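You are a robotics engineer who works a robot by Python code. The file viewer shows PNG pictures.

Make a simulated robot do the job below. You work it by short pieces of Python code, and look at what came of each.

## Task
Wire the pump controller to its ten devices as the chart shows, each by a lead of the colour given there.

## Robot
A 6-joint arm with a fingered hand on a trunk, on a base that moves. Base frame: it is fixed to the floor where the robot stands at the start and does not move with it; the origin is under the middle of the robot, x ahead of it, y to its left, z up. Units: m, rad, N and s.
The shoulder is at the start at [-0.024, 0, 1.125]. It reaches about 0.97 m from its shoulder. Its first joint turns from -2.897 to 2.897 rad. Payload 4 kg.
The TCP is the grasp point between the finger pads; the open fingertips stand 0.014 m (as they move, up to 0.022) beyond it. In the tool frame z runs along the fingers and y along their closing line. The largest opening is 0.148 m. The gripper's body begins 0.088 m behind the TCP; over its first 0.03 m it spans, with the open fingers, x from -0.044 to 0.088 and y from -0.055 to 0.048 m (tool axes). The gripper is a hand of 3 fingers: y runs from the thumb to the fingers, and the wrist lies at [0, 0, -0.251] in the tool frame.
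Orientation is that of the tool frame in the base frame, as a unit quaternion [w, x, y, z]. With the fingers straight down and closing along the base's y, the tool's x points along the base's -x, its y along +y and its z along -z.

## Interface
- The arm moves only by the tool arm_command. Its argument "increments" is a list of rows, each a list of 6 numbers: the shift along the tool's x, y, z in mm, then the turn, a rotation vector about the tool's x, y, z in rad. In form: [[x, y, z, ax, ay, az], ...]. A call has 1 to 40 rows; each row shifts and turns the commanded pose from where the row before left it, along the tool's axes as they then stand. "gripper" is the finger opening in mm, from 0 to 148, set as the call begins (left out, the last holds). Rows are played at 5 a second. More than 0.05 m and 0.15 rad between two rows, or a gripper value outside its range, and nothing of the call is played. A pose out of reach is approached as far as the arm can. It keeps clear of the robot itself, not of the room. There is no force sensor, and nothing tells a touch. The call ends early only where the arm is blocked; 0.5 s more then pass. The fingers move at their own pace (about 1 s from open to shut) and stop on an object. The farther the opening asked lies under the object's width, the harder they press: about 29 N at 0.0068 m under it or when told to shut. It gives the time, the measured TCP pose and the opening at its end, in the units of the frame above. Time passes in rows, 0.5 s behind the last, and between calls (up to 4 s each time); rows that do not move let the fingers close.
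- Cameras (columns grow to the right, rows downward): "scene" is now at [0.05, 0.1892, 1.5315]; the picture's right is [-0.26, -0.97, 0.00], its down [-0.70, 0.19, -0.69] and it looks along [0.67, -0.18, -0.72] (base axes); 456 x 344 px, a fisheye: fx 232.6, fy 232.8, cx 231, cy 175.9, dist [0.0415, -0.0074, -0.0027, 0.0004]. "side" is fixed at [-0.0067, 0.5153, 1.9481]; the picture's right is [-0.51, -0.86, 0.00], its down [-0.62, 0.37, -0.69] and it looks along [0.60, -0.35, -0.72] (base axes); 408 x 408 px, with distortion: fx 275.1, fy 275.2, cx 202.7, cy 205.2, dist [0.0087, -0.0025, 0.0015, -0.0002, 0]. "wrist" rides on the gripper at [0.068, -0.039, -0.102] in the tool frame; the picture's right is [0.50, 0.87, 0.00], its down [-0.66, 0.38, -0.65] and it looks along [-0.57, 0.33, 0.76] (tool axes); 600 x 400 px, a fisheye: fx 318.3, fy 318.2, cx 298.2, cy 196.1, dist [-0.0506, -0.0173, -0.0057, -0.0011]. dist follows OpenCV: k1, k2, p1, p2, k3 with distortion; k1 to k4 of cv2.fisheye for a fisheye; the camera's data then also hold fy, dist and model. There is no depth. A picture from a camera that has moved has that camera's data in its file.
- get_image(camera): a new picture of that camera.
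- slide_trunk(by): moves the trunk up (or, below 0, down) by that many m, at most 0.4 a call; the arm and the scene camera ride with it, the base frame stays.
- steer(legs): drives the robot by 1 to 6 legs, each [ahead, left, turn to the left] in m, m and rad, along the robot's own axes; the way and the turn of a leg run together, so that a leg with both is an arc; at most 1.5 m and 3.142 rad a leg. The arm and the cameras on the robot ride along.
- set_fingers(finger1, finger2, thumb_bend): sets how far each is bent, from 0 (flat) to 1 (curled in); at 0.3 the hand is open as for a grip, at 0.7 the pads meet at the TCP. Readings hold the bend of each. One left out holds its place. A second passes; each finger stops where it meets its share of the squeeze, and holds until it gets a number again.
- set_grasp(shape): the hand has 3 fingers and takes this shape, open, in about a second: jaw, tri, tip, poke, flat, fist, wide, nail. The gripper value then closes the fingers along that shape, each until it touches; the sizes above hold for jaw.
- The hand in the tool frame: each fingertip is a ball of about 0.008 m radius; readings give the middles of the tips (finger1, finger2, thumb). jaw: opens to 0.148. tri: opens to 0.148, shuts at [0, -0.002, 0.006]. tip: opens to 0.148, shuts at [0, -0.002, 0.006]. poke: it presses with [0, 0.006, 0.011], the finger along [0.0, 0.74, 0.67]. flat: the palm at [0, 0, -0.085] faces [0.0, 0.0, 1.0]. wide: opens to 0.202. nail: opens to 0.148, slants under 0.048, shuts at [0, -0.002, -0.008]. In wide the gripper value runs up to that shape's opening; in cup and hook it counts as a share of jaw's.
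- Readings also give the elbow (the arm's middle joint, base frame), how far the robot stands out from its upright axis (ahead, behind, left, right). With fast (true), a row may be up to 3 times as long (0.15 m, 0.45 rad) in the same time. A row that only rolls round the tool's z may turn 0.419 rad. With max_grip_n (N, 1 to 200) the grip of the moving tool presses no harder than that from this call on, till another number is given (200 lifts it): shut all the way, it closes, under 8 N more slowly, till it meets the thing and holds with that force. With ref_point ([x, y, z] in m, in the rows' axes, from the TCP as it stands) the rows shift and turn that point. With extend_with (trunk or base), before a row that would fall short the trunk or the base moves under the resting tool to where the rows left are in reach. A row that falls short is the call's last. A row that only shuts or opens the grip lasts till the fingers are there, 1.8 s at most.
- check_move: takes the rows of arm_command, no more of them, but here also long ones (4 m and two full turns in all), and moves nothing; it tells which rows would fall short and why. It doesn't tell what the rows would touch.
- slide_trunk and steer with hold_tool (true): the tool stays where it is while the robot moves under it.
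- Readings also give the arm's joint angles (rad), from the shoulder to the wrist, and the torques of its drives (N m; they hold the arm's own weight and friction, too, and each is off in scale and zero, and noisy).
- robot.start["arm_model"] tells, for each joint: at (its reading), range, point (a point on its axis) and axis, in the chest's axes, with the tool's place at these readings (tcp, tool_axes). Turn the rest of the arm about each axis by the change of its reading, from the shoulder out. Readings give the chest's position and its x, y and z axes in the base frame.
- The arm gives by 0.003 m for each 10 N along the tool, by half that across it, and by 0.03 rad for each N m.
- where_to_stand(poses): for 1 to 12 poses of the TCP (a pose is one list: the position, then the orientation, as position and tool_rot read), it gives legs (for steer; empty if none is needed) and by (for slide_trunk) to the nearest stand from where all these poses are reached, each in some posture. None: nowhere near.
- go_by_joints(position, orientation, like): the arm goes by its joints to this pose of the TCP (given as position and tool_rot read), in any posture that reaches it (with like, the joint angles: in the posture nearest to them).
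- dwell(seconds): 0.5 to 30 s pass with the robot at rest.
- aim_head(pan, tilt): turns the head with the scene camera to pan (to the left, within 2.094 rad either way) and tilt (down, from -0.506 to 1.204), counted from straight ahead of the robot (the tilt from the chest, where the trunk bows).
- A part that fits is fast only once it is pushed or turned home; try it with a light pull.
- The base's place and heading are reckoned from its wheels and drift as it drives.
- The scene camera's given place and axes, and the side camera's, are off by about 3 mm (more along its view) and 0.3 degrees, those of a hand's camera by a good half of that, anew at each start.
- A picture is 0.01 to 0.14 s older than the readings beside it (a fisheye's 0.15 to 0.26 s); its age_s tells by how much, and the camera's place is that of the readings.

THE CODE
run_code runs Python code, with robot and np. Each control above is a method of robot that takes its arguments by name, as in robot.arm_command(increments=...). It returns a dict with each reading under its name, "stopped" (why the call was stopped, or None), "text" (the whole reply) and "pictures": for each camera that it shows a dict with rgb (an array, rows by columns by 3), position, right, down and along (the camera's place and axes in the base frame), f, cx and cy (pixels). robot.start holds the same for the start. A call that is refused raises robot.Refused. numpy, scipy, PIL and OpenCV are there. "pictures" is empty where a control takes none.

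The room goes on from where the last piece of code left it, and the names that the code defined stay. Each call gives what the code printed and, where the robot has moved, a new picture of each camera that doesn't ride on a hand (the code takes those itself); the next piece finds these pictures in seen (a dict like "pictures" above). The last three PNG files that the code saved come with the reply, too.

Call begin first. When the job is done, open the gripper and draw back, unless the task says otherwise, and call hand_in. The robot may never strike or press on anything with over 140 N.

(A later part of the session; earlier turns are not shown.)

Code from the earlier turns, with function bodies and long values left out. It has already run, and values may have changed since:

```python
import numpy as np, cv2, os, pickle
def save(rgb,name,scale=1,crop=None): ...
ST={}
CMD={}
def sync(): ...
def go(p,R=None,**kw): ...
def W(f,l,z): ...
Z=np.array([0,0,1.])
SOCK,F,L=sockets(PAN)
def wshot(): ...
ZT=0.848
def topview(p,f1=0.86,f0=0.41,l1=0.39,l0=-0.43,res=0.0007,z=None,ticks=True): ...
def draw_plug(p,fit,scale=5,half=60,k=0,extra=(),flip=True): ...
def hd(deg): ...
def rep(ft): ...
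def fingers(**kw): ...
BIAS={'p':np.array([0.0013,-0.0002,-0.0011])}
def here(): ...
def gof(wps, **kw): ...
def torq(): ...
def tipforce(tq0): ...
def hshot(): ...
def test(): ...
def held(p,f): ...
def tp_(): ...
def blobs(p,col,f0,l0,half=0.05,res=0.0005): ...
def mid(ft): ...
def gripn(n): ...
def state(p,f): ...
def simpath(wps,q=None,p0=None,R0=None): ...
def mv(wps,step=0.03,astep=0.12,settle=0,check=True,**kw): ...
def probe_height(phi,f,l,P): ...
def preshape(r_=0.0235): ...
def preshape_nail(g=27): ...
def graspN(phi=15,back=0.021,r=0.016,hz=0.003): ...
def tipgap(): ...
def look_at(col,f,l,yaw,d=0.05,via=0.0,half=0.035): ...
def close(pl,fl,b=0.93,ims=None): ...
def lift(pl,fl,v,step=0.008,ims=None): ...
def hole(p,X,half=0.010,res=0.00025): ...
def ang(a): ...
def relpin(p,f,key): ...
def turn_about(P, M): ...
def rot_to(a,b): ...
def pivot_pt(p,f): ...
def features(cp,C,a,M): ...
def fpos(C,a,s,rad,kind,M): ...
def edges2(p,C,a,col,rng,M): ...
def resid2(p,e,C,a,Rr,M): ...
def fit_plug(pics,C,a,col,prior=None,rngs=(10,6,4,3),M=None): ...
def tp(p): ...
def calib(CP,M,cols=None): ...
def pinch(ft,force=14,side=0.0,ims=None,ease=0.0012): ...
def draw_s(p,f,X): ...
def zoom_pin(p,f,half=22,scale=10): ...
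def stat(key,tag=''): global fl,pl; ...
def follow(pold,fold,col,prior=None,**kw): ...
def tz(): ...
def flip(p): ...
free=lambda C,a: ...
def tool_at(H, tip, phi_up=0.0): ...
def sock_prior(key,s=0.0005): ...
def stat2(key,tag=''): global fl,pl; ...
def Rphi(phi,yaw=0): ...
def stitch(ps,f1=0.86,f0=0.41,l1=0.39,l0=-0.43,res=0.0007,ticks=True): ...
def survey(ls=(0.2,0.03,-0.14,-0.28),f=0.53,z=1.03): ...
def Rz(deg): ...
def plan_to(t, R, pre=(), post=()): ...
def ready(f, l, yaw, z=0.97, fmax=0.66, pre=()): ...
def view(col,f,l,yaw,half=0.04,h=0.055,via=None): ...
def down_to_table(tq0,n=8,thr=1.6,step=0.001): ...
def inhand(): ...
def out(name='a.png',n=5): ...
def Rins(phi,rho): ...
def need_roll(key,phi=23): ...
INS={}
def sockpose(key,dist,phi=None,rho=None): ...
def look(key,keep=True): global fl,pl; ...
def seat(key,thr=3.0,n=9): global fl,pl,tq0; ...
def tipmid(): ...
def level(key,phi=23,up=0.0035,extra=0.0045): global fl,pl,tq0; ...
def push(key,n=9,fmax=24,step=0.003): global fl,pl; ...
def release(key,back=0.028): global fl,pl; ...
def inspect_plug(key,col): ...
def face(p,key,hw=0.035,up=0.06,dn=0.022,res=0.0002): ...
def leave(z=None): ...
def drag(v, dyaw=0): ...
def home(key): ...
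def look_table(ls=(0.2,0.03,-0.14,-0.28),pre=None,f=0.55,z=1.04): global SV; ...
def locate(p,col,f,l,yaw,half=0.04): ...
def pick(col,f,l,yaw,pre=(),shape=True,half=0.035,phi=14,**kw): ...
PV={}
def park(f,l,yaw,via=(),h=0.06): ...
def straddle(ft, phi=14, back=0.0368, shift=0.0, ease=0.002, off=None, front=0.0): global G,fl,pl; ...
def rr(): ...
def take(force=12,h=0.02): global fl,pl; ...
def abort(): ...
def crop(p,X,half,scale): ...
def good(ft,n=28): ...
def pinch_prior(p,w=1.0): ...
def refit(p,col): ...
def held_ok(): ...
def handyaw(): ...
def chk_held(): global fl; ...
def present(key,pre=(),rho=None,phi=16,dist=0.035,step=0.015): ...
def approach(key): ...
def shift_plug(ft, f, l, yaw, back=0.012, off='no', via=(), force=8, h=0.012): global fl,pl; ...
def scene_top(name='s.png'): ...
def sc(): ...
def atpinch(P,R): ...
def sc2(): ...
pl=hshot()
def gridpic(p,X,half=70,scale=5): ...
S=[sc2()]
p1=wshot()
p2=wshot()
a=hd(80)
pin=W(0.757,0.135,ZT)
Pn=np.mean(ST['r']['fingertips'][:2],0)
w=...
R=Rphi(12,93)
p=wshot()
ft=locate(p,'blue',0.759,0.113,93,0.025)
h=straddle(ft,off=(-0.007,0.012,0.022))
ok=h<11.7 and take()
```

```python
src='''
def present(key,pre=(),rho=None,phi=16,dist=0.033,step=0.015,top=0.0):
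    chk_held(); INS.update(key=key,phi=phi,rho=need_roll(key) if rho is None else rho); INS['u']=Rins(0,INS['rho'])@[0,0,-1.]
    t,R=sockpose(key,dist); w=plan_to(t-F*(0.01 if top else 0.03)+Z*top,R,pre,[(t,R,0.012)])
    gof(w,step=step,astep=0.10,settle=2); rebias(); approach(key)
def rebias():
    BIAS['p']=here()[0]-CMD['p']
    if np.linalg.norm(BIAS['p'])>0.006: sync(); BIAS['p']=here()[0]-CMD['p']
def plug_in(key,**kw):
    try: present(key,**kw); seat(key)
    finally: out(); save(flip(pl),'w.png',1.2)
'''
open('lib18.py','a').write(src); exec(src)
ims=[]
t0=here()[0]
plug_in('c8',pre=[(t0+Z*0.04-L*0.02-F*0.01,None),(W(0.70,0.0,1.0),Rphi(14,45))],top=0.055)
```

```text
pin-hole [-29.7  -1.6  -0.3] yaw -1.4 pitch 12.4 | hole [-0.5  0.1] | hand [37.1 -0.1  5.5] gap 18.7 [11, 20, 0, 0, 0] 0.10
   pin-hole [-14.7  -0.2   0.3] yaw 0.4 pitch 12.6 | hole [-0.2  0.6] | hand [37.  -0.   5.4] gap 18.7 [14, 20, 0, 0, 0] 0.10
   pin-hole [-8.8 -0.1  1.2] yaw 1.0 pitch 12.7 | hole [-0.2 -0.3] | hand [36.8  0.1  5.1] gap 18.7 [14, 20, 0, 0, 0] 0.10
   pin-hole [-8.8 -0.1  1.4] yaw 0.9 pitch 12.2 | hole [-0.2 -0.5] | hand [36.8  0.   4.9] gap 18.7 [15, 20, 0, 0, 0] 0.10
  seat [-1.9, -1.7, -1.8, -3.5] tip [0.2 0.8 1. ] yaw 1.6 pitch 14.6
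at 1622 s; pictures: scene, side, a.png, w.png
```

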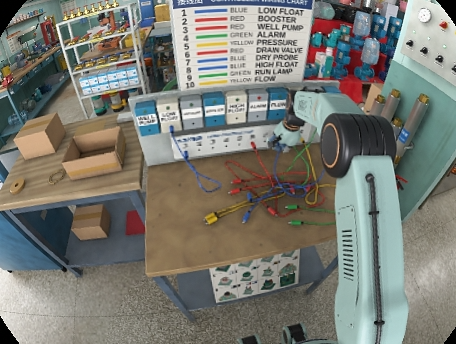

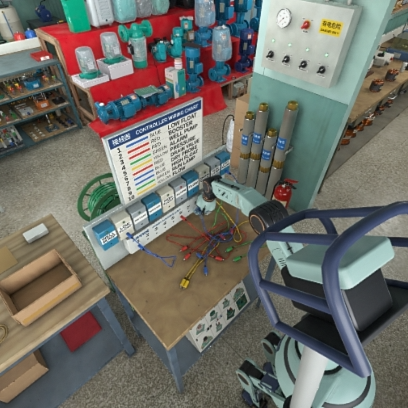

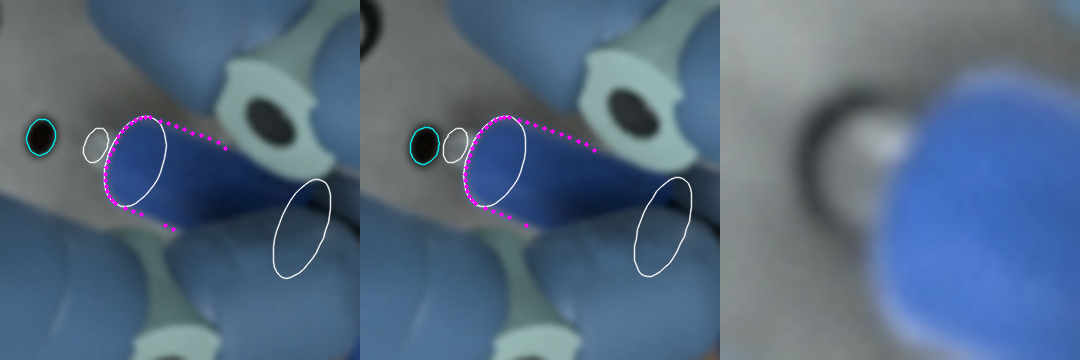

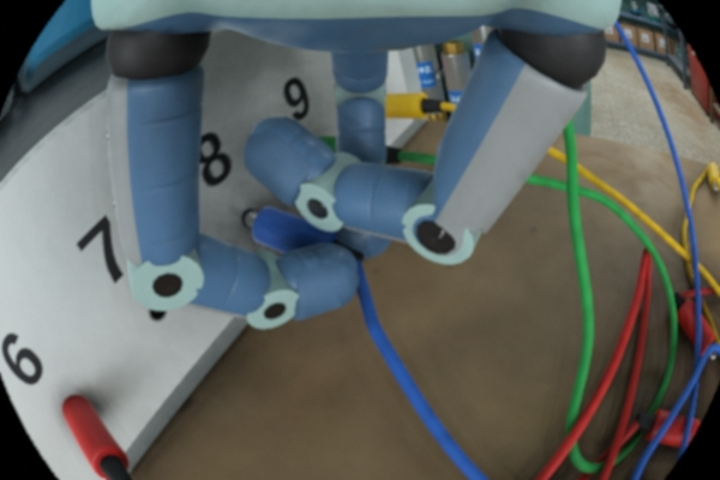

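```python
ims=[]
p=home('c8'); out()
look_table(ls=(0.08,-0.06,-0.2))
```

```text
level F [-9.4  1.4  3.2] gap 21.7 tips [-41.5   0.7   2.5] front [-5.7  0.4  0.2] yaw -4.2 pitch -1.2 back 35.8 off [-2.4  1.5] [10, 14, 0, 2, 0]
   push F -5.9 -0.9 -1.4 tips [-41.6   0.7   2.3] front -5.1 yaw -3.4 pitch -0.7 gap 19.2 25
   push F -10.3 0.4 -0.1 tips [-39.7  -0.    1.4] front -4.8 yaw -3.7 pitch -0.5 gap 18.2 28
   push F -8.6 -0.3 -0.4 tips [-37.3   0.3   2.5] front -1.6 yaw -3.2 pitch -2.2 gap 19.0 24
   push F -10.3 -0.0 -1.3 tips [-35.2  -0.1   3.2] front 0.9 yaw -3.0 pitch -2.3 gap 19.0 21
   push F -13.8 0.6 -0.6 tips [-34.7  -0.2   2. ] front 0.2 yaw -2.6 pitch -2.2 gap 20.3 24
  pull [(2.2, -38.0), (2.8, -41.1), (2.0, -41.6)] front -1.8 yaw 1.0 pitch -2.4 [17, 8, 0, 0, 0]
  seated c8 front 0.6 yaw -0.6 pitch -4.0 [36, 20, 8, 10, 9] 0.27
at 1645 s; pictures: scene, side, a.png, top.png
```

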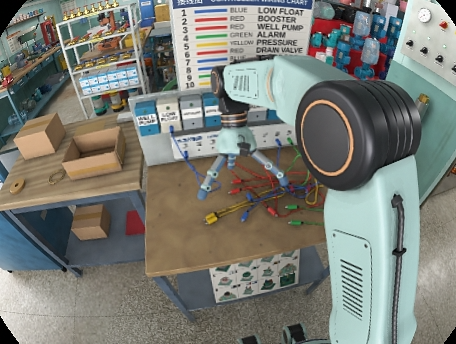

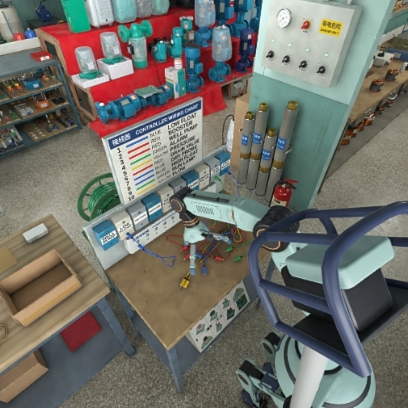

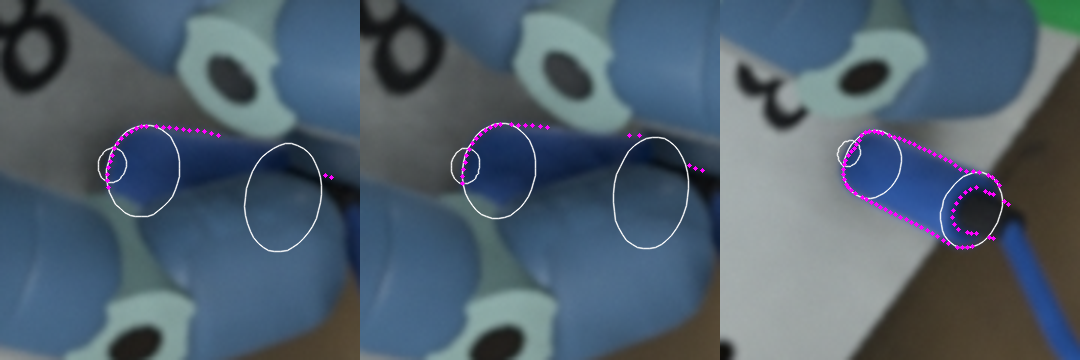

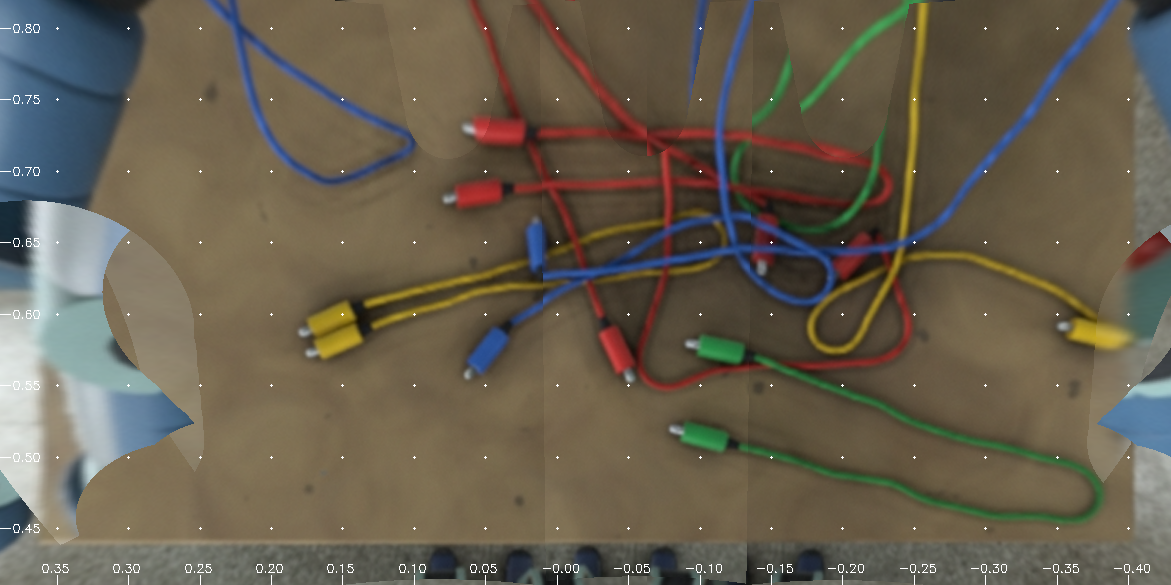

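```python
ims=[]
ok=pick('red',0.684,0.056,97,pre=[],half=0.025); print(ok,handyaw())
if ok:
    t0=here()[0]
    plug_in('d1',pre=[(t0+Z*0.06,None),(W(0.65,0.15,1.0),Rphi(14,70)),(W(0.67,0.27,1.04),Rphi(16,30))],step=0.013)
else: out(); save(flip(PV['p']),'w.png',1.2)
```

```text
([(19.9, -8.8), (19.1, -7.8), (-28.1, -38.9)], [0.69, 0.69, 1.0])
  plug mid [0.6843 0.0573 0.8548] yaw 99.2 pitch -0.9 n 82 [36, 20, 8, 9, 9] med 0.08 []
  plug mid [0.6849 0.0579 0.8549] yaw 97.6 pitch -2.3 n 64 [24, 20, 0, 11, 9] med 0.23 []
  down [11.  10.8] 1.8 [11.8 13.1] hand [34.2  1.   5.4] [17, 20, 3, 6, 8]
  trimmed [32.8  0.2  5.3] [11.2 12.5]
  light [(12.6, -12.6), (12.2, -12.1)] gap 20.9 [12.3 14.4] [11.1 10.8]
  tight [(10.0, -10.3), (10.3, -9.8)] gap 18.3 [10.6 10.3]
  up gap 18.7 yaw 96.5 pitch 3.9 [0.6836 0.071  0.8757] hand [36.6 -0.4  3.6] [10, 15, 0, 7, 3] 0.25
True 1.0317542112321054
   pin-hole [-33.3   2.2  -1.4] yaw 0.4 pitch 9.5 | hole [ 0.7 -0.5] | hand [37.4 -0.1  4.4] gap 18.7 [10, 17, 0, 0, 2] 0.20
   pin-hole [-14.4  -0.4   3.2] yaw -4.0 pitch 10.5 | hole [ 0.8 -0.3] | hand [37.3  0.1  4.9] gap 18.7 [11, 11, 0, 0, 2] 0.22
   pin-hole [-6.4 -1.  -3.1] yaw -6.5 pitch 5.1 | hole [-0.  -1.4] | hand [39.8 -0.7  4.8] gap 18.1 [12, 11, 0, 1, 1] 0.26
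   pin-hole [-6.3 -0.9 -3.3] yaw -5.9 pitch 4.4 | hole [-0.  -1.4] | hand [39.9 -0.6  4.4] gap 18.1 [13, 11, 0, 1, 1] 0.33
  seat [-1.3, -0.8, -0.9, -0.4, -2.8, -3.4] tip [ 1.  -0.1  0.2] yaw -9.2 pitch 6.4
at 1690 s; pictures: scene, side, a.png, w.png
```

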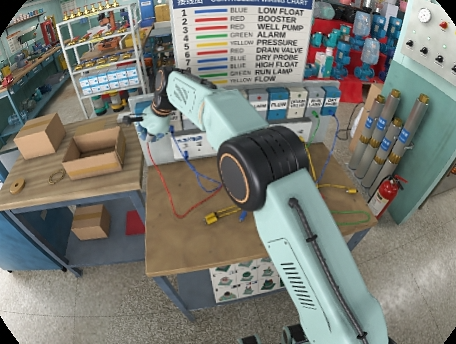

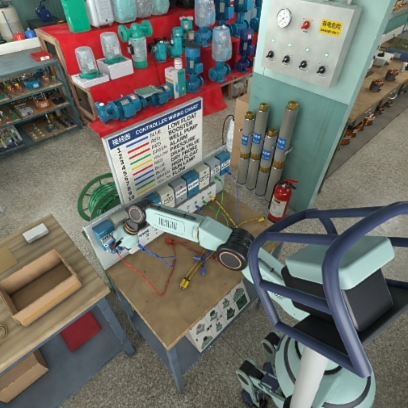

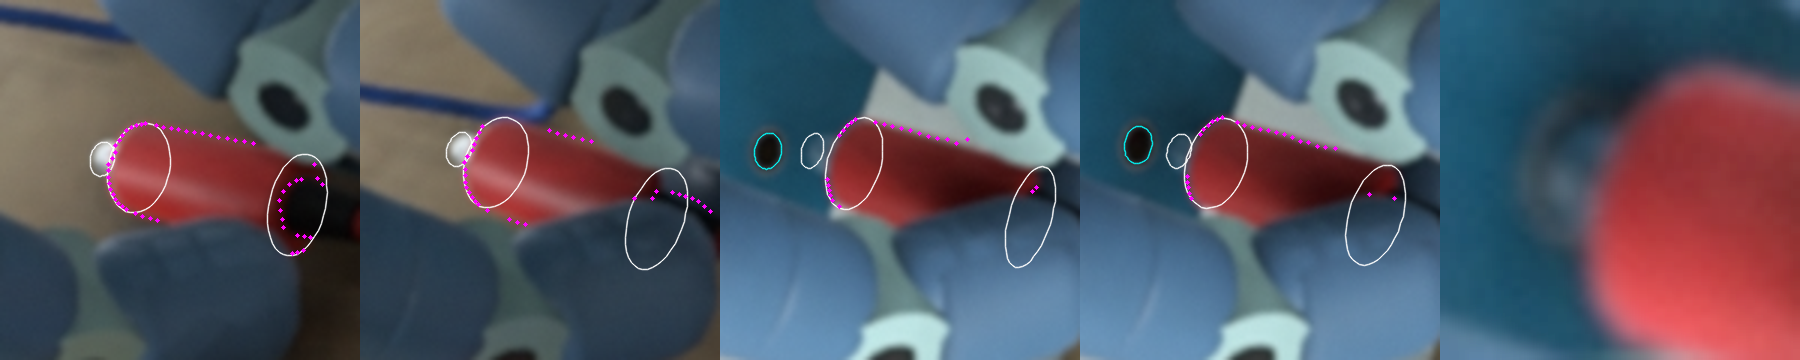

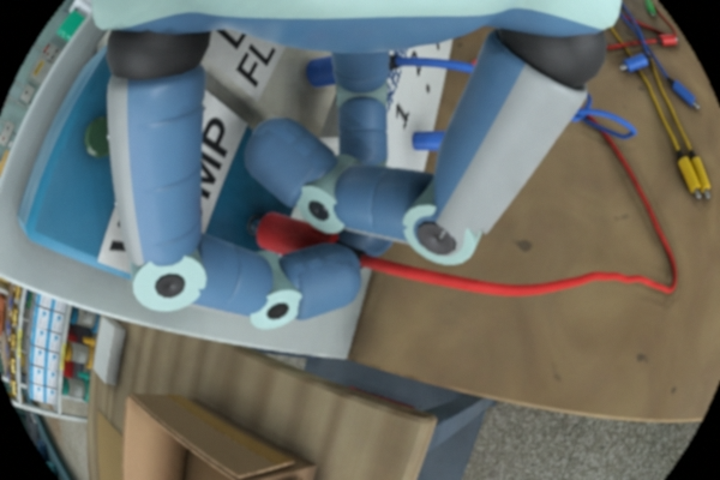

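```python
ims=[]
p=home('d1'); out()
if p is not pl: look_table(ls=(0.12,-0.03,-0.18))
```

```text
level F [-11.4  -2.7   1.2] gap 18.6 tips [-41.7  -0.7   1.9] front [-3.7  1.  -0.2] yaw -1.5 pitch 1.2 back 37.8 off [-2.7  2.9] [15, 13, 0, 2, 2]
   push F -5.9 0.0 0.1 tips [-40.2  -0.7   3.2] front -6.3 yaw -6.0 pitch -11.2 gap 18.6 25
   push F -5.9 2.3 -0.5 tips [-39.2  -0.8   2.1] front -3.2 yaw -2.8 pitch 0.1 gap 18.1 26
   push F -5.5 0.9 0.3 tips [-36.3  -0.8   1.9] front -2.0 yaw -1.8 pitch -0.4 gap 17.7 28
   push F -7.6 0.9 -0.1 tips [-35.6  -1.6   2.7] front 0.9 yaw -2.0 pitch -0.6 gap 19.5 22
   push F -12.3 0.2 -0.8 tips [-34.5  -1.3   3.4] front 1.9 yaw -1.0 pitch 1.7 gap 20.8 22
  pull [(1.6, -39.6), (-0.7, -42.5), (0.1, -42.8)] front -0.7 yaw -1.1 pitch -1.8 [17, 11, 1, 1, 3]
  seated d1 front -0.6 yaw 1.0 pitch -1.4 [32, 15, 5, 14, 9] 0.22
at 1714 s; pictures: scene, side, a.png, top.png
```

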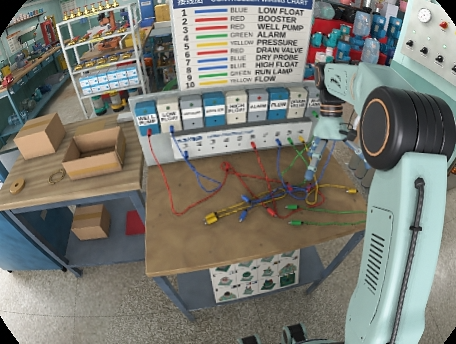

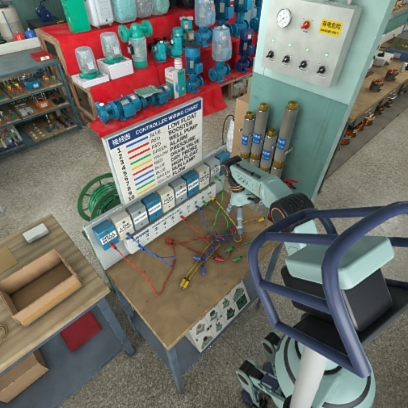

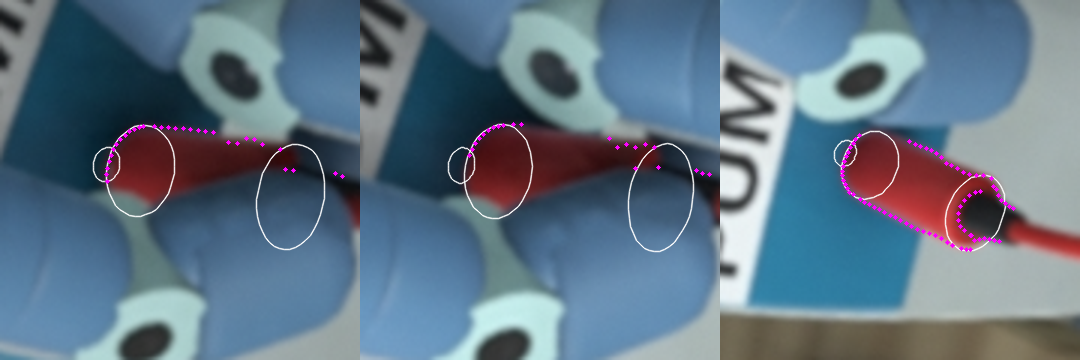

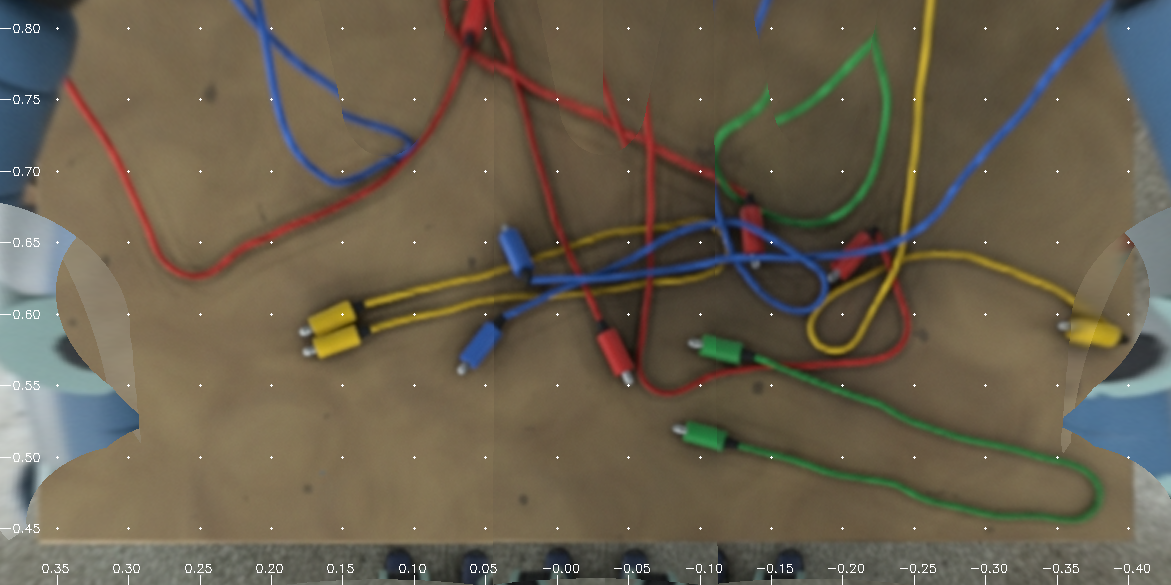

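```python
ims=[]
ready(0.66,0.04,-10,z=1.0)
R=Rphi(22,-10)
gof([atpinch(W(0.765,0.025,0.915),R)],settle=3); p=wshot(); ft=locate(p,'red',0.81,0.055,-10,0.03); rep(ft)
save(flip(p),'w.png',1.8); save(topview(p,0.88,0.72,0.16,-0.04,0.00025),'a.png')
```

```text
([(19.8, -8.0), (20.3, -7.9), (-26.0, -38.1)], [0.69, 0.69, 1.0])
  plug mid [0.8113 0.0567 0.8552] yaw -14.3 pitch 1.7 n 66 [29, 14, 4, 10, 9] med 0.23 []
at 1727 s; pictures: scene, side, w.png, a.png
```

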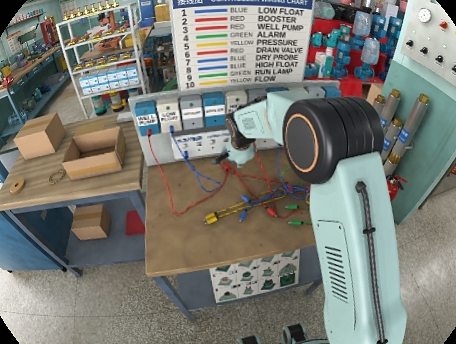

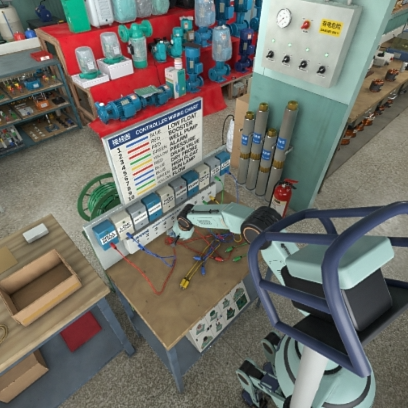

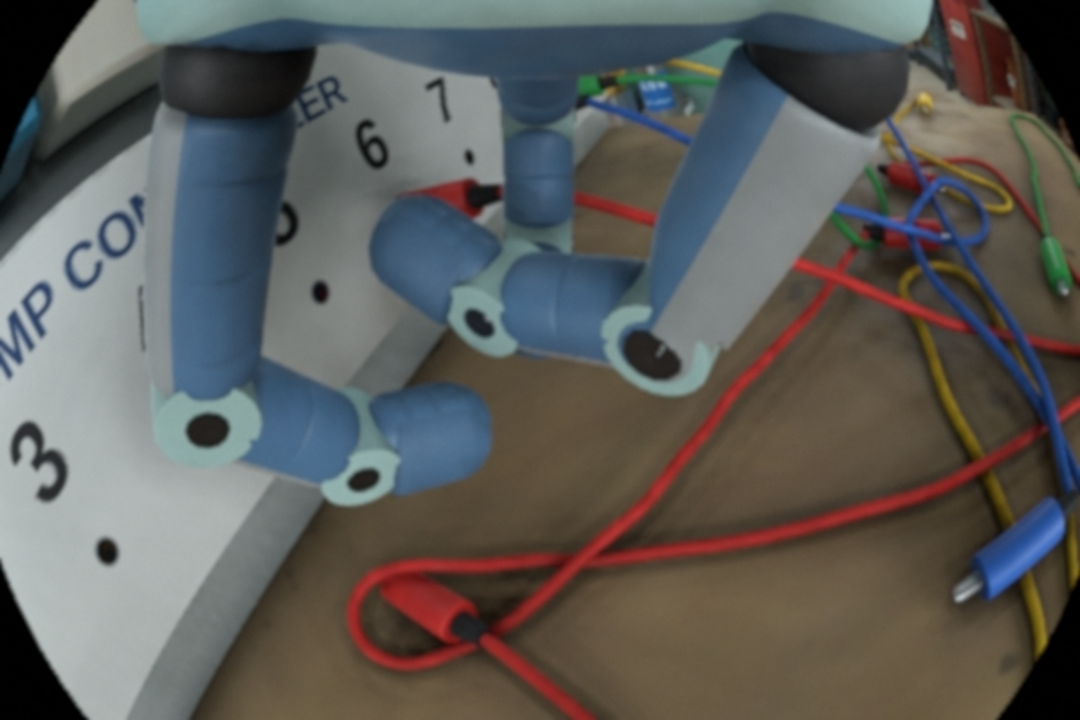

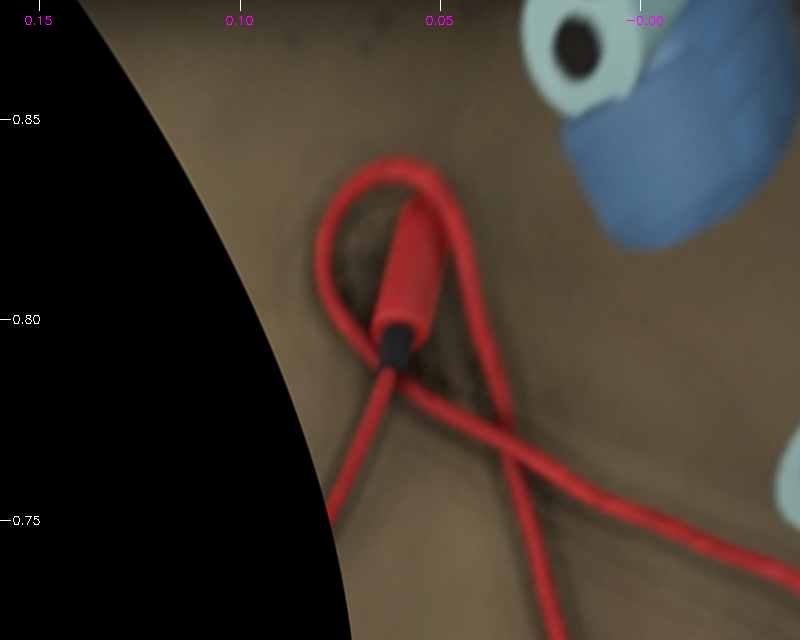

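```python
src='''
def slide_cord(P,yaw,goals,force=3.0):
    # press the cord at P (f,l) under the two closed fingertips and slide it along goals [(f,l)]
    R=Rphi(12,yaw); X=W(P[0],P[1],ZT); Pn=np.array([0,0.004,-0.013])
    gof([(X+Z*0.04-R@Pn,R,0.015),(X+Z*0.018-R@Pn,R,0.008)],max_grip_n=3); fingers(finger1=0.92,finger2=0.92); go(CMD['p'],settle=6); print('  tips',tp_()[0][:2],'gap %.1f'%(tipgap()*1000))
    e=X-tipmid(); e[2]=0; go(CMD['p']+e,step=0.004,settle=1); go(CMD['p']-Z*0.001); tq=torq()
    for i in range(14):
        go(CMD['p']-Z*0.0012); f=tipforce(tq)
        if f[2]>force or tz().mean()<8.5: break
    print('  pressed',tz(),f.round(1)); c=CMD['p'].copy()
    mv([(c+W(g[0]-P[0],g[1]-P[1],0),None,0.008) for g in goals],settle=1); print('  slid',tz(),tipforce(tq).round(1))
    go(CMD['p']+Z*0.06,step=0.012)
'''
open('lib19.py','w').write(src); exec(src)
slide_cord((0.760,0.0732),-20,[(0.69,0.062)])
go(CMD['p']+Z*0.04-F*0.02-L*0.02); preshape_nail(24)
p,ft=view('red',0.745,0.068,5,0.045)
save(flip(p),'w.png',1.5)
```

```text
tips [(8.7, -12.9), (7.1, -13.1)] gap 14.3
  pressed [11.1 11.9] [ 0.7 -0.2  3.4]
  slid [ 9.8 10.9] [ 2.2  0.1 10.6]
([(19.6, -8.2), (20.7, -8.2), (-27.9, -39.8)], [0.69, 0.69, 1.0])
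  plug mid [0.7476 0.0664 0.8549] yaw 25.8 pitch -0.2 n 70 [33, 16, 4, 8, 9] med 0.17 []
at 1754 s; pictures: scene, side, w.png
```

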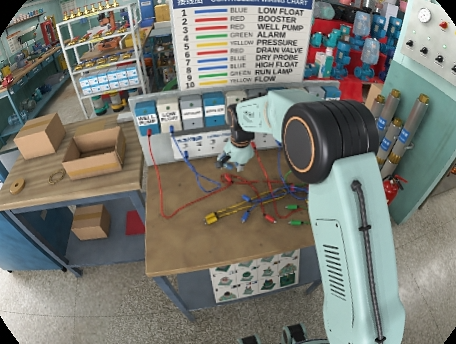

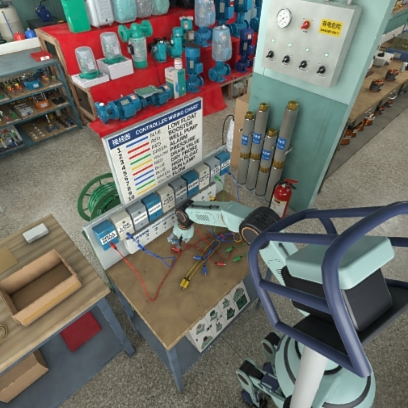

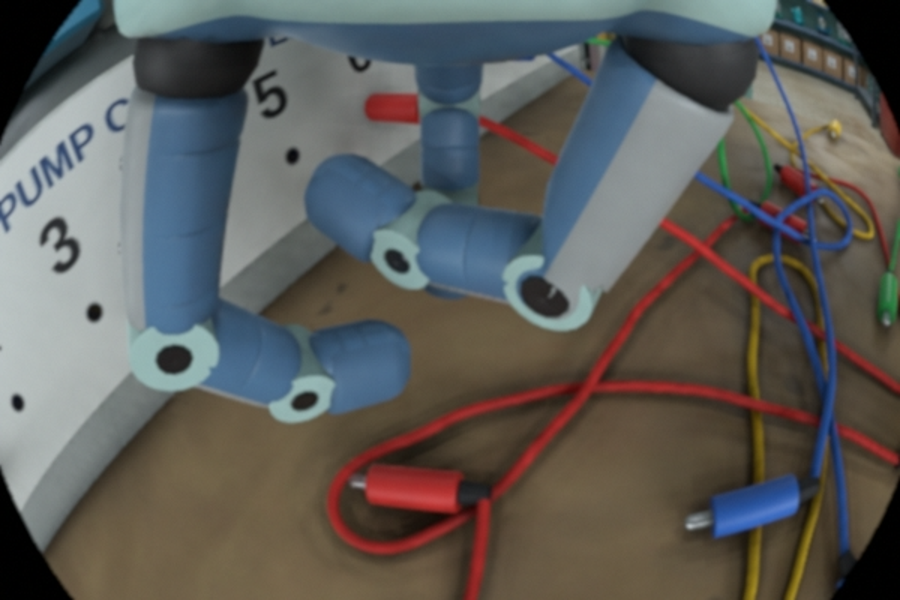

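```python
ims=[]
p,ft=shift_plug(ft,0.52,0.27,172,back=0.016,h=0.028,force=10,via=[(0.70,0.075,60),(0.65,0.17,110),(0.61,0.26,150)],off=(-0.005,0.012,0.024))
out()
if p: save(flip(p),'w.png',1.5)
```

```text
plug mid [0.7477 0.0669 0.8551] yaw 25.1 pitch -1.0 n 60 [31, 4, 4, 12, 9] med 0.19 []
  down [11.9 11.3] 2.1 [12.7 12.1] hand [11.8 -0.3  4.9] [19, 14, 4, 7, 9]
  body [(15.6, -7.9), (15.7, -8.9)] gap 27.2 [12.4 13.7]
  carried gap 27.5
  plug mid [0.5177 0.2712 0.8546] yaw 170.3 pitch -0.9 n 84 [36, 20, 8, 11, 9] med 0.23 []
at 1781 s; pictures: scene, side, a.png, w.png
```

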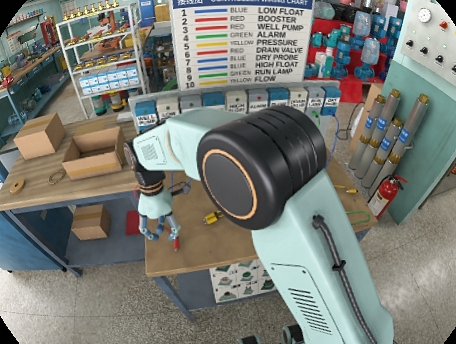

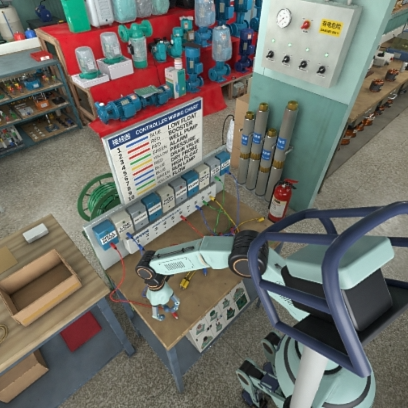

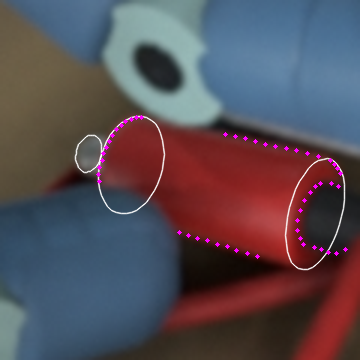

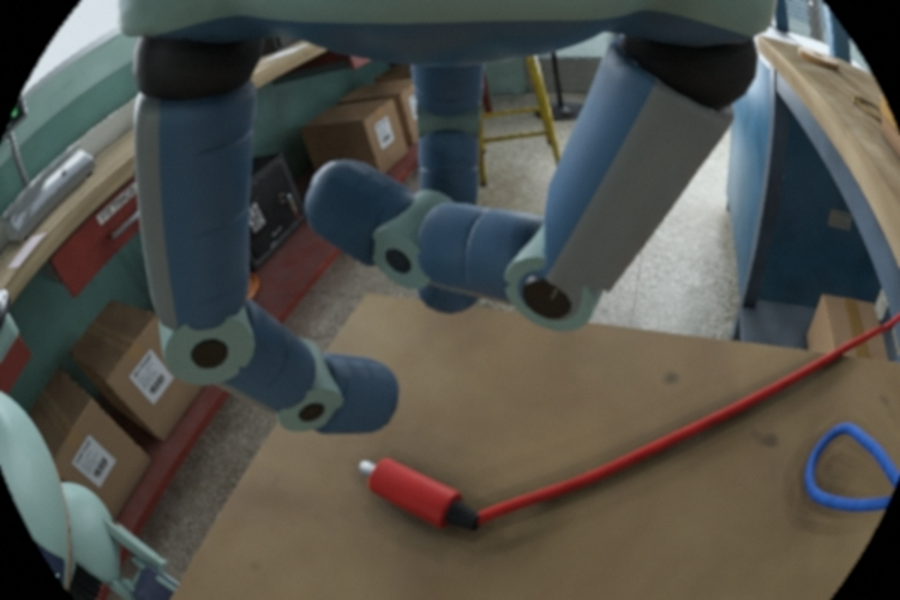

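```python
ims=[]
go(CMD['p']+Z*0.04); preshape_nail(24)
ok=pick('red',*mid(ft),shape=False,half=0.025); print(ok,handyaw())
if ok:
    t0=here()[0]
    plug_in('c3',pre=[(t0+Z*0.08,None),(W(0.56,0.22,0.99),Rphi(10,110)),(W(0.60,0.13,0.99),Rphi(12,50))],top=0.04)
else: out(); save(flip(PV['p']),'w.png',1.2)
```

```text
([(20.0, -8.7), (20.1, -8.1), (-26.3, -37.8)], [0.69, 0.69, 0.99])
  plug mid [0.5185 0.271  0.8546] yaw 170.2 pitch -1.0 n 83 [36, 20, 8, 10, 9] med 0.21 []
  plug mid [0.5177 0.2705 0.8551] yaw 168.0 pitch -0.7 n 61 [23, 20, 4, 6, 8] med 0.27 []
  down [10.5 10.9] 1.7 [11.7 11.2] hand [35.7  5.8  4.4] [19, 20, 1, 7, 5]
  trimmed [30.9 -2.1  3.6] [11.4 11. ]
  light [(12.4, -12.7), (12.7, -10.8)] gap 22.2 [12.  12.1] [11.1  9.3]
  tight [(11.1, -9.9), (9.7, -9.1)] gap 19.1 [10.9 10. ]
  up gap 19.6 yaw 166.9 pitch 0.1 [0.5037 0.277  0.8757] hand [36.4  0.7  1.4] [15, 20, 0, 4, 1] 0.45
True 1.518327434033219
   pin-hole [-31.1  -3.8  -0.4] yaw -3.1 pitch 4.2 | hole [-0.2 -0.4] | hand [37.8 -0.1  4.3] gap 19.6 [10, 20, 0, 0, 0] 0.12
   pin-hole [-12.6   0.7  -0.1] yaw -1.3 pitch 2.5 | hole [-1.3 -0.4] | hand [38.1 -0.8  3.6] gap 19.6 [14, 20, 0, 0, 1] 0.18
   pin-hole [-9.4  0.6  1. ] yaw 0.3 pitch 3.5 | hole [0.2 0.7] | hand [37.3 -0.4  3.5] gap 19.6 [15, 20, 0, 0, 1] 0.10
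   pin-hole [-9.2  0.4  0.8] yaw -0.0 pitch 3.4 | hole [0.2 0.7] | hand [37.5 -0.5  3.6] gap 19.6 [14, 20, 0, 0, 1] 0.09
  seat [-1.0, -1.0, -1.6, -3.8] tip [ 1.1 -0.7 -1.2] yaw 1.3 pitch 1.1
at 1823 s; pictures: scene, side, a.png, w.png
```

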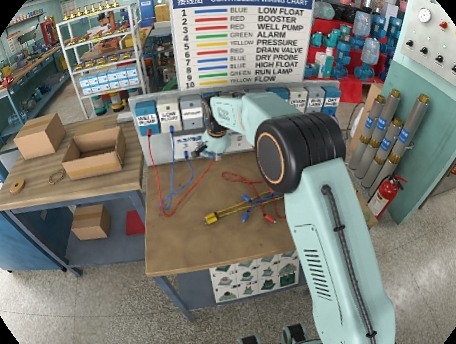

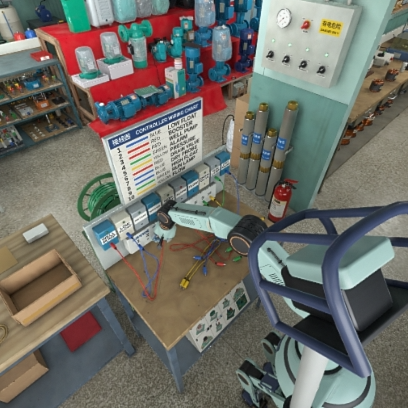

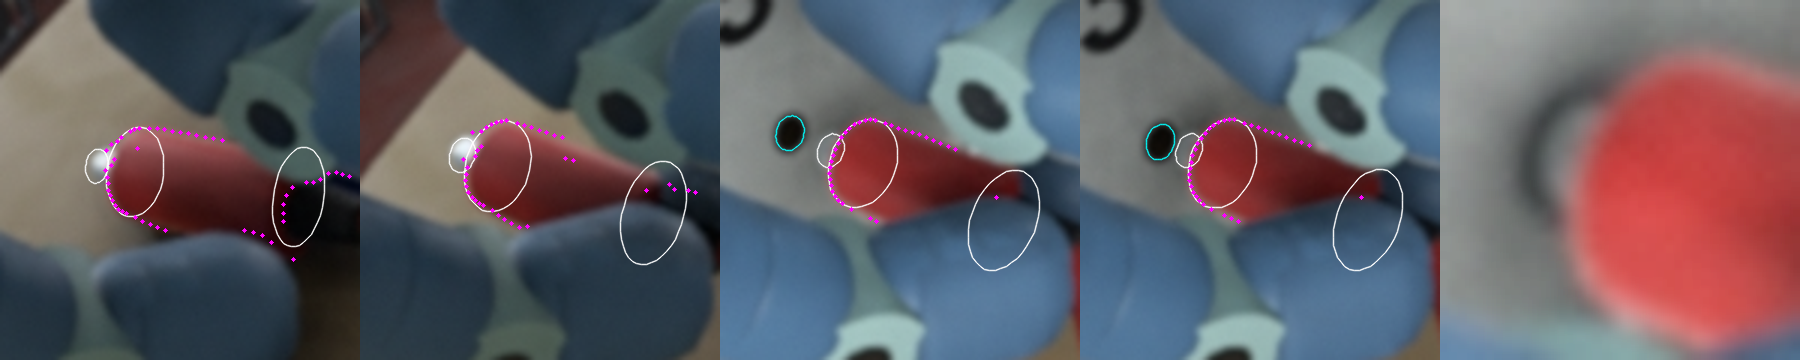

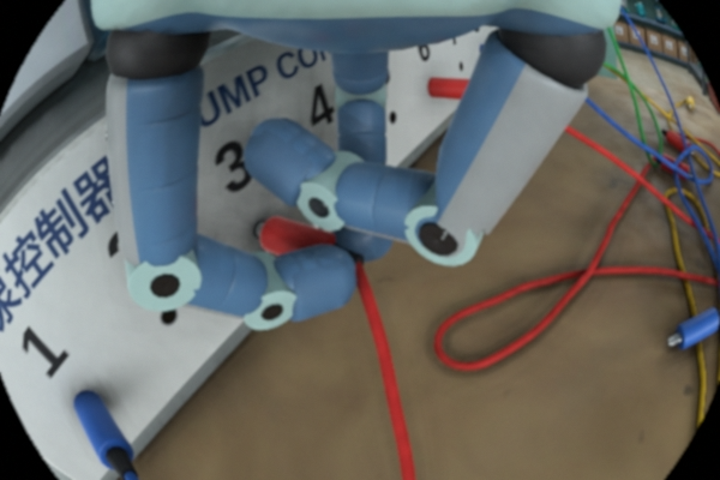

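```python
ims=[]
p=home('c3'); out()
if p is not pl: look_table(ls=(0.12,-0.03,-0.18))
```

```text
level F [-10.5   0.2   1.9] gap 19.1 tips [-42.1   0.8   1.5] front [-7.9  1.2  0.8] yaw -9.6 pitch -6.7 back 33.4 off [-5.9 -3.2] [18, 14, 0, 0, 1]
   push F -4.8 -0.6 -0.2 tips [-41.1  -0.5   2.5] front -5.2 yaw -2.5 pitch -2.8 gap 18.9 26
   push F -6.7 -0.9 -0.7 tips [-40.1  -0.4   3.3] front -4.6 yaw -6.4 pitch -6.3 gap 19.3 33
   push F -7.1 -0.2 0.9 tips [-36.7   0.4   2.7] front -2.1 yaw -5.7 pitch -4.8 gap 19.3 24
   push F -9.3 -0.4 0.2 tips [-35.9  -0.    2.9] front -0.8 yaw -9.3 pitch -8.1 gap 17.9 29
   push F -13.5 -2.0 1.5 tips [-34.2   0.1   2.8] front -0.2 yaw -5.7 pitch -5.8 gap 19.8 25
  pull [(1.2, -41.0), (-0.6, -44.8), (0.3, -45.3)] front -1.7 yaw -3.4 pitch -3.5 [18, 11, 4, 3, 1]
  seated c3 front 0.3 yaw -1.0 pitch -2.4 [35, 16, 8, 14, 9] 0.26
at 1846 s; pictures: scene, side, a.png, top.png
```

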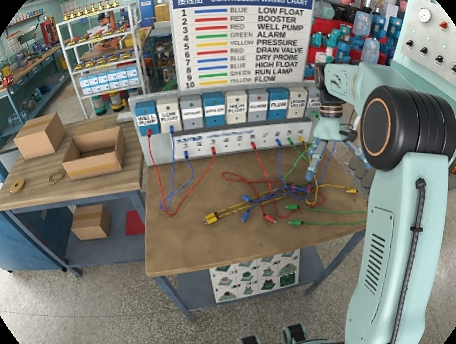

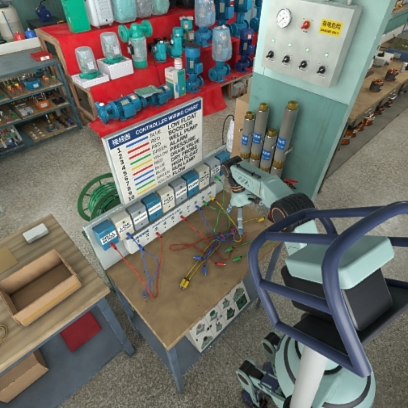

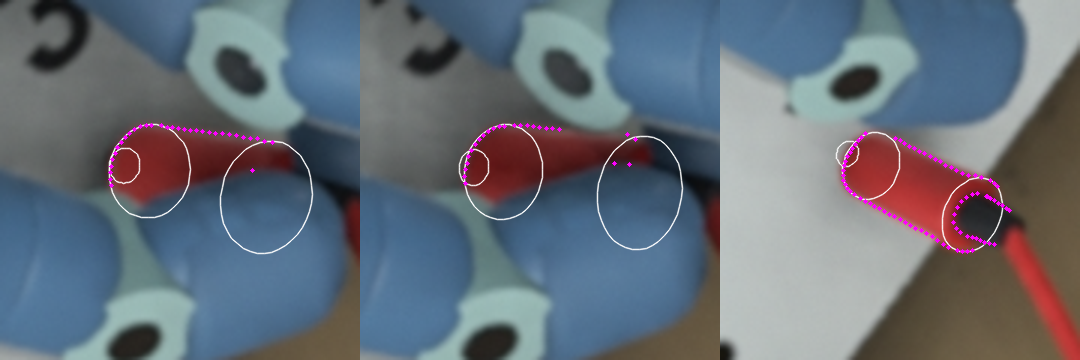

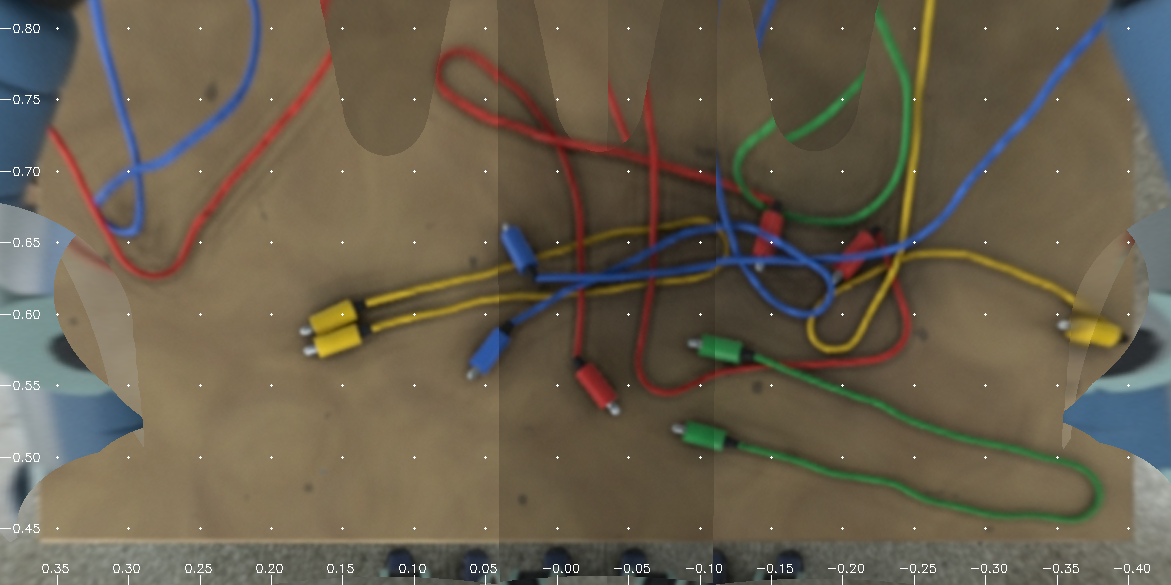

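```python
ims=[]
t=W(0.62,0.0,1.0); gof(plan_to(t,Rphi(12,25))); preshape_nail(27)
p,ft=view('blue',0.646,0.028,25,0.025); good(ft,45); ims.append(draw_plug(p,ft,3))
p,ft=shift_plug(ft,0.69,0.056,62,back=0.012,off=(-0.005,0.012,0.024))
out()
if p: save(flip(p),'w.png',1.2)
```

```text
([(22.1, -9.7), (21.1, -8.1), (-25.6, -35.7)], [0.68, 0.68, 0.98])
  plug mid [0.6447 0.0255 0.8551] yaw 31.6 pitch -3.4 n 81 [36, 20, 10, 6, 9] med 0.40 []
  plug mid [0.6454 0.0253 0.8551] yaw 34.5 pitch -5.8 n 79 [36, 20, 8, 6, 9] med 0.38 []
  down [11.   9.7] 3.5 [10.9 11. ] hand [11.1  0.7  5.4] [14, 13, 4, 9, 9]
  body [(16.0, -8.3), (14.1, -8.7)] gap 26.8 [11.1 11.6]
  carried gap 28.0
  plug mid [0.6861 0.0448 0.8549] yaw 58.2 pitch -0.6 n 79 [36, 20, 8, 6, 9] med 0.23 []
at 1876 s; pictures: scene, side, a.png, w.png
```

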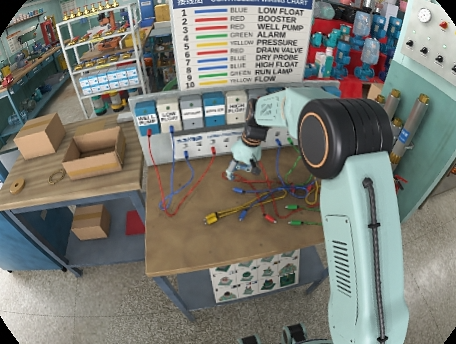

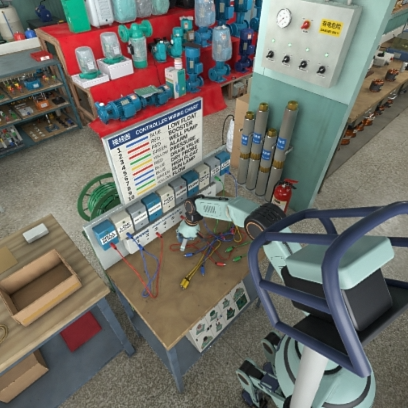

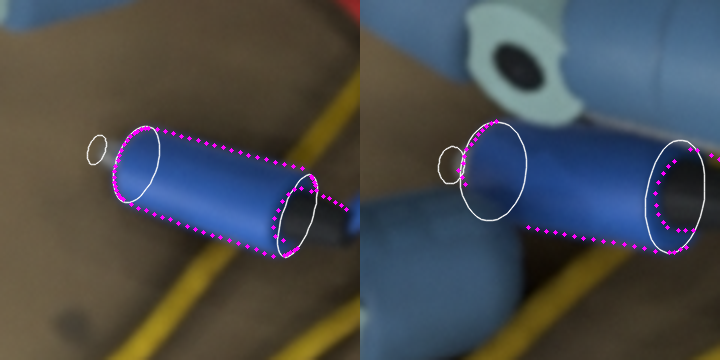

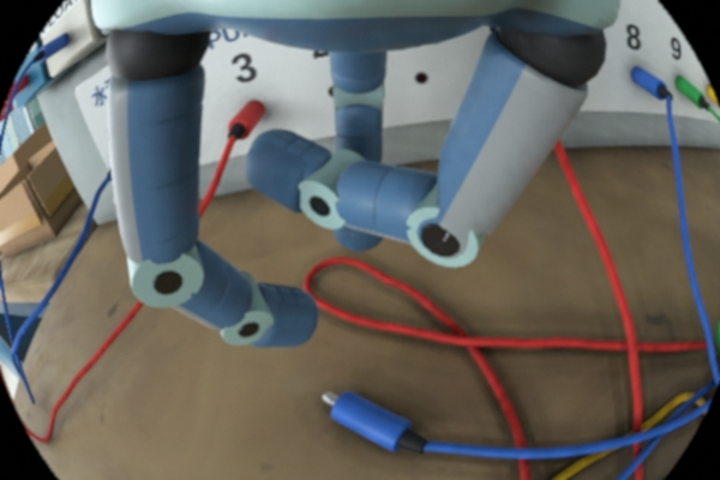

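```python
ims=[]
go(CMD['p']+Z*0.04-F*0.03); preshape_nail(24)
ok=pick('blue',*mid(ft),shape=False,half=0.025); print(ok,handyaw())
if ok:
    t0=here()[0]
    plug_in('c7',pre=[(t0+Z*0.05-L*0.01,None),(W(0.68,-0.04,0.99),Rphi(14,25))],top=0.055)
else: out(); save(flip(PV['p']),'w.png',1.2)
```

```text
([(20.3, -7.9), (18.5, -8.1), (-27.8, -39.3)], [0.69, 0.69, 1.0])
  plug mid [0.6863 0.0446 0.8551] yaw 58.3 pitch -0.8 n 78 [36, 20, 8, 5, 9] med 0.22 []
  plug mid [0.6873 0.0461 0.8551] yaw 56.7 pitch -2.3 n 54 [22, 20, 1, 3, 8] med 0.24 []
  down [10.8 10. ] 4.2 [11.  11.3] hand [32.2 -1.2  3.4] [18, 20, 0, 2, 7]
  light [(11.1, -11.3), (11.2, -11.7)] gap 19.6 [13.3 14. ] [8.2 8.9]
  tight [(9.2, -10.1), (9.6, -9.8)] gap 17.7 [9.5 9.3]
  up gap 18.9 yaw 57.6 pitch 9.2 [0.6932 0.0572 0.8763] hand [37.  -0.2  4.2] [13, 18, 0, 5, 0] 0.12
True -0.4809374313853103
   pin-hole [-31.4  -0.5  -0.1] yaw -1.4 pitch 10.3 | hole [-1.  -0.3] | hand [38.1 -0.1  4.5] gap 18.9 [12, 20, 0, 0, 0] 0.12
   pin-hole [-15.1   3.4   2.6] yaw 1.9 pitch 12.5 | hole [ 0.2 -0.2] | hand [36.7 -0.6  4.6] gap 18.9 [11, 20, 0, 1, 0] 0.09
   pin-hole [-8.6  0.7  0.4] yaw 2.1 pitch 12.9 | hole [-0.1 -1. ] | hand [36.6 -0.5  4.7] gap 18.9 [12, 20, 0, 1, 0] 0.21
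   pin-hole [-8.7  0.9  0.6] yaw 2.2 pitch 13.1 | hole [-0.1 -1. ] | hand [36.5 -0.6  4.7] gap 18.9 [11, 20, 0, 2, 0] 0.17
  seat [-0.9, -3.8, -4.5] tip [-0.4  1.2  1.6] yaw 4.2 pitch 15.6
at 1912 s; pictures: scene, side, a.png, w.png
```

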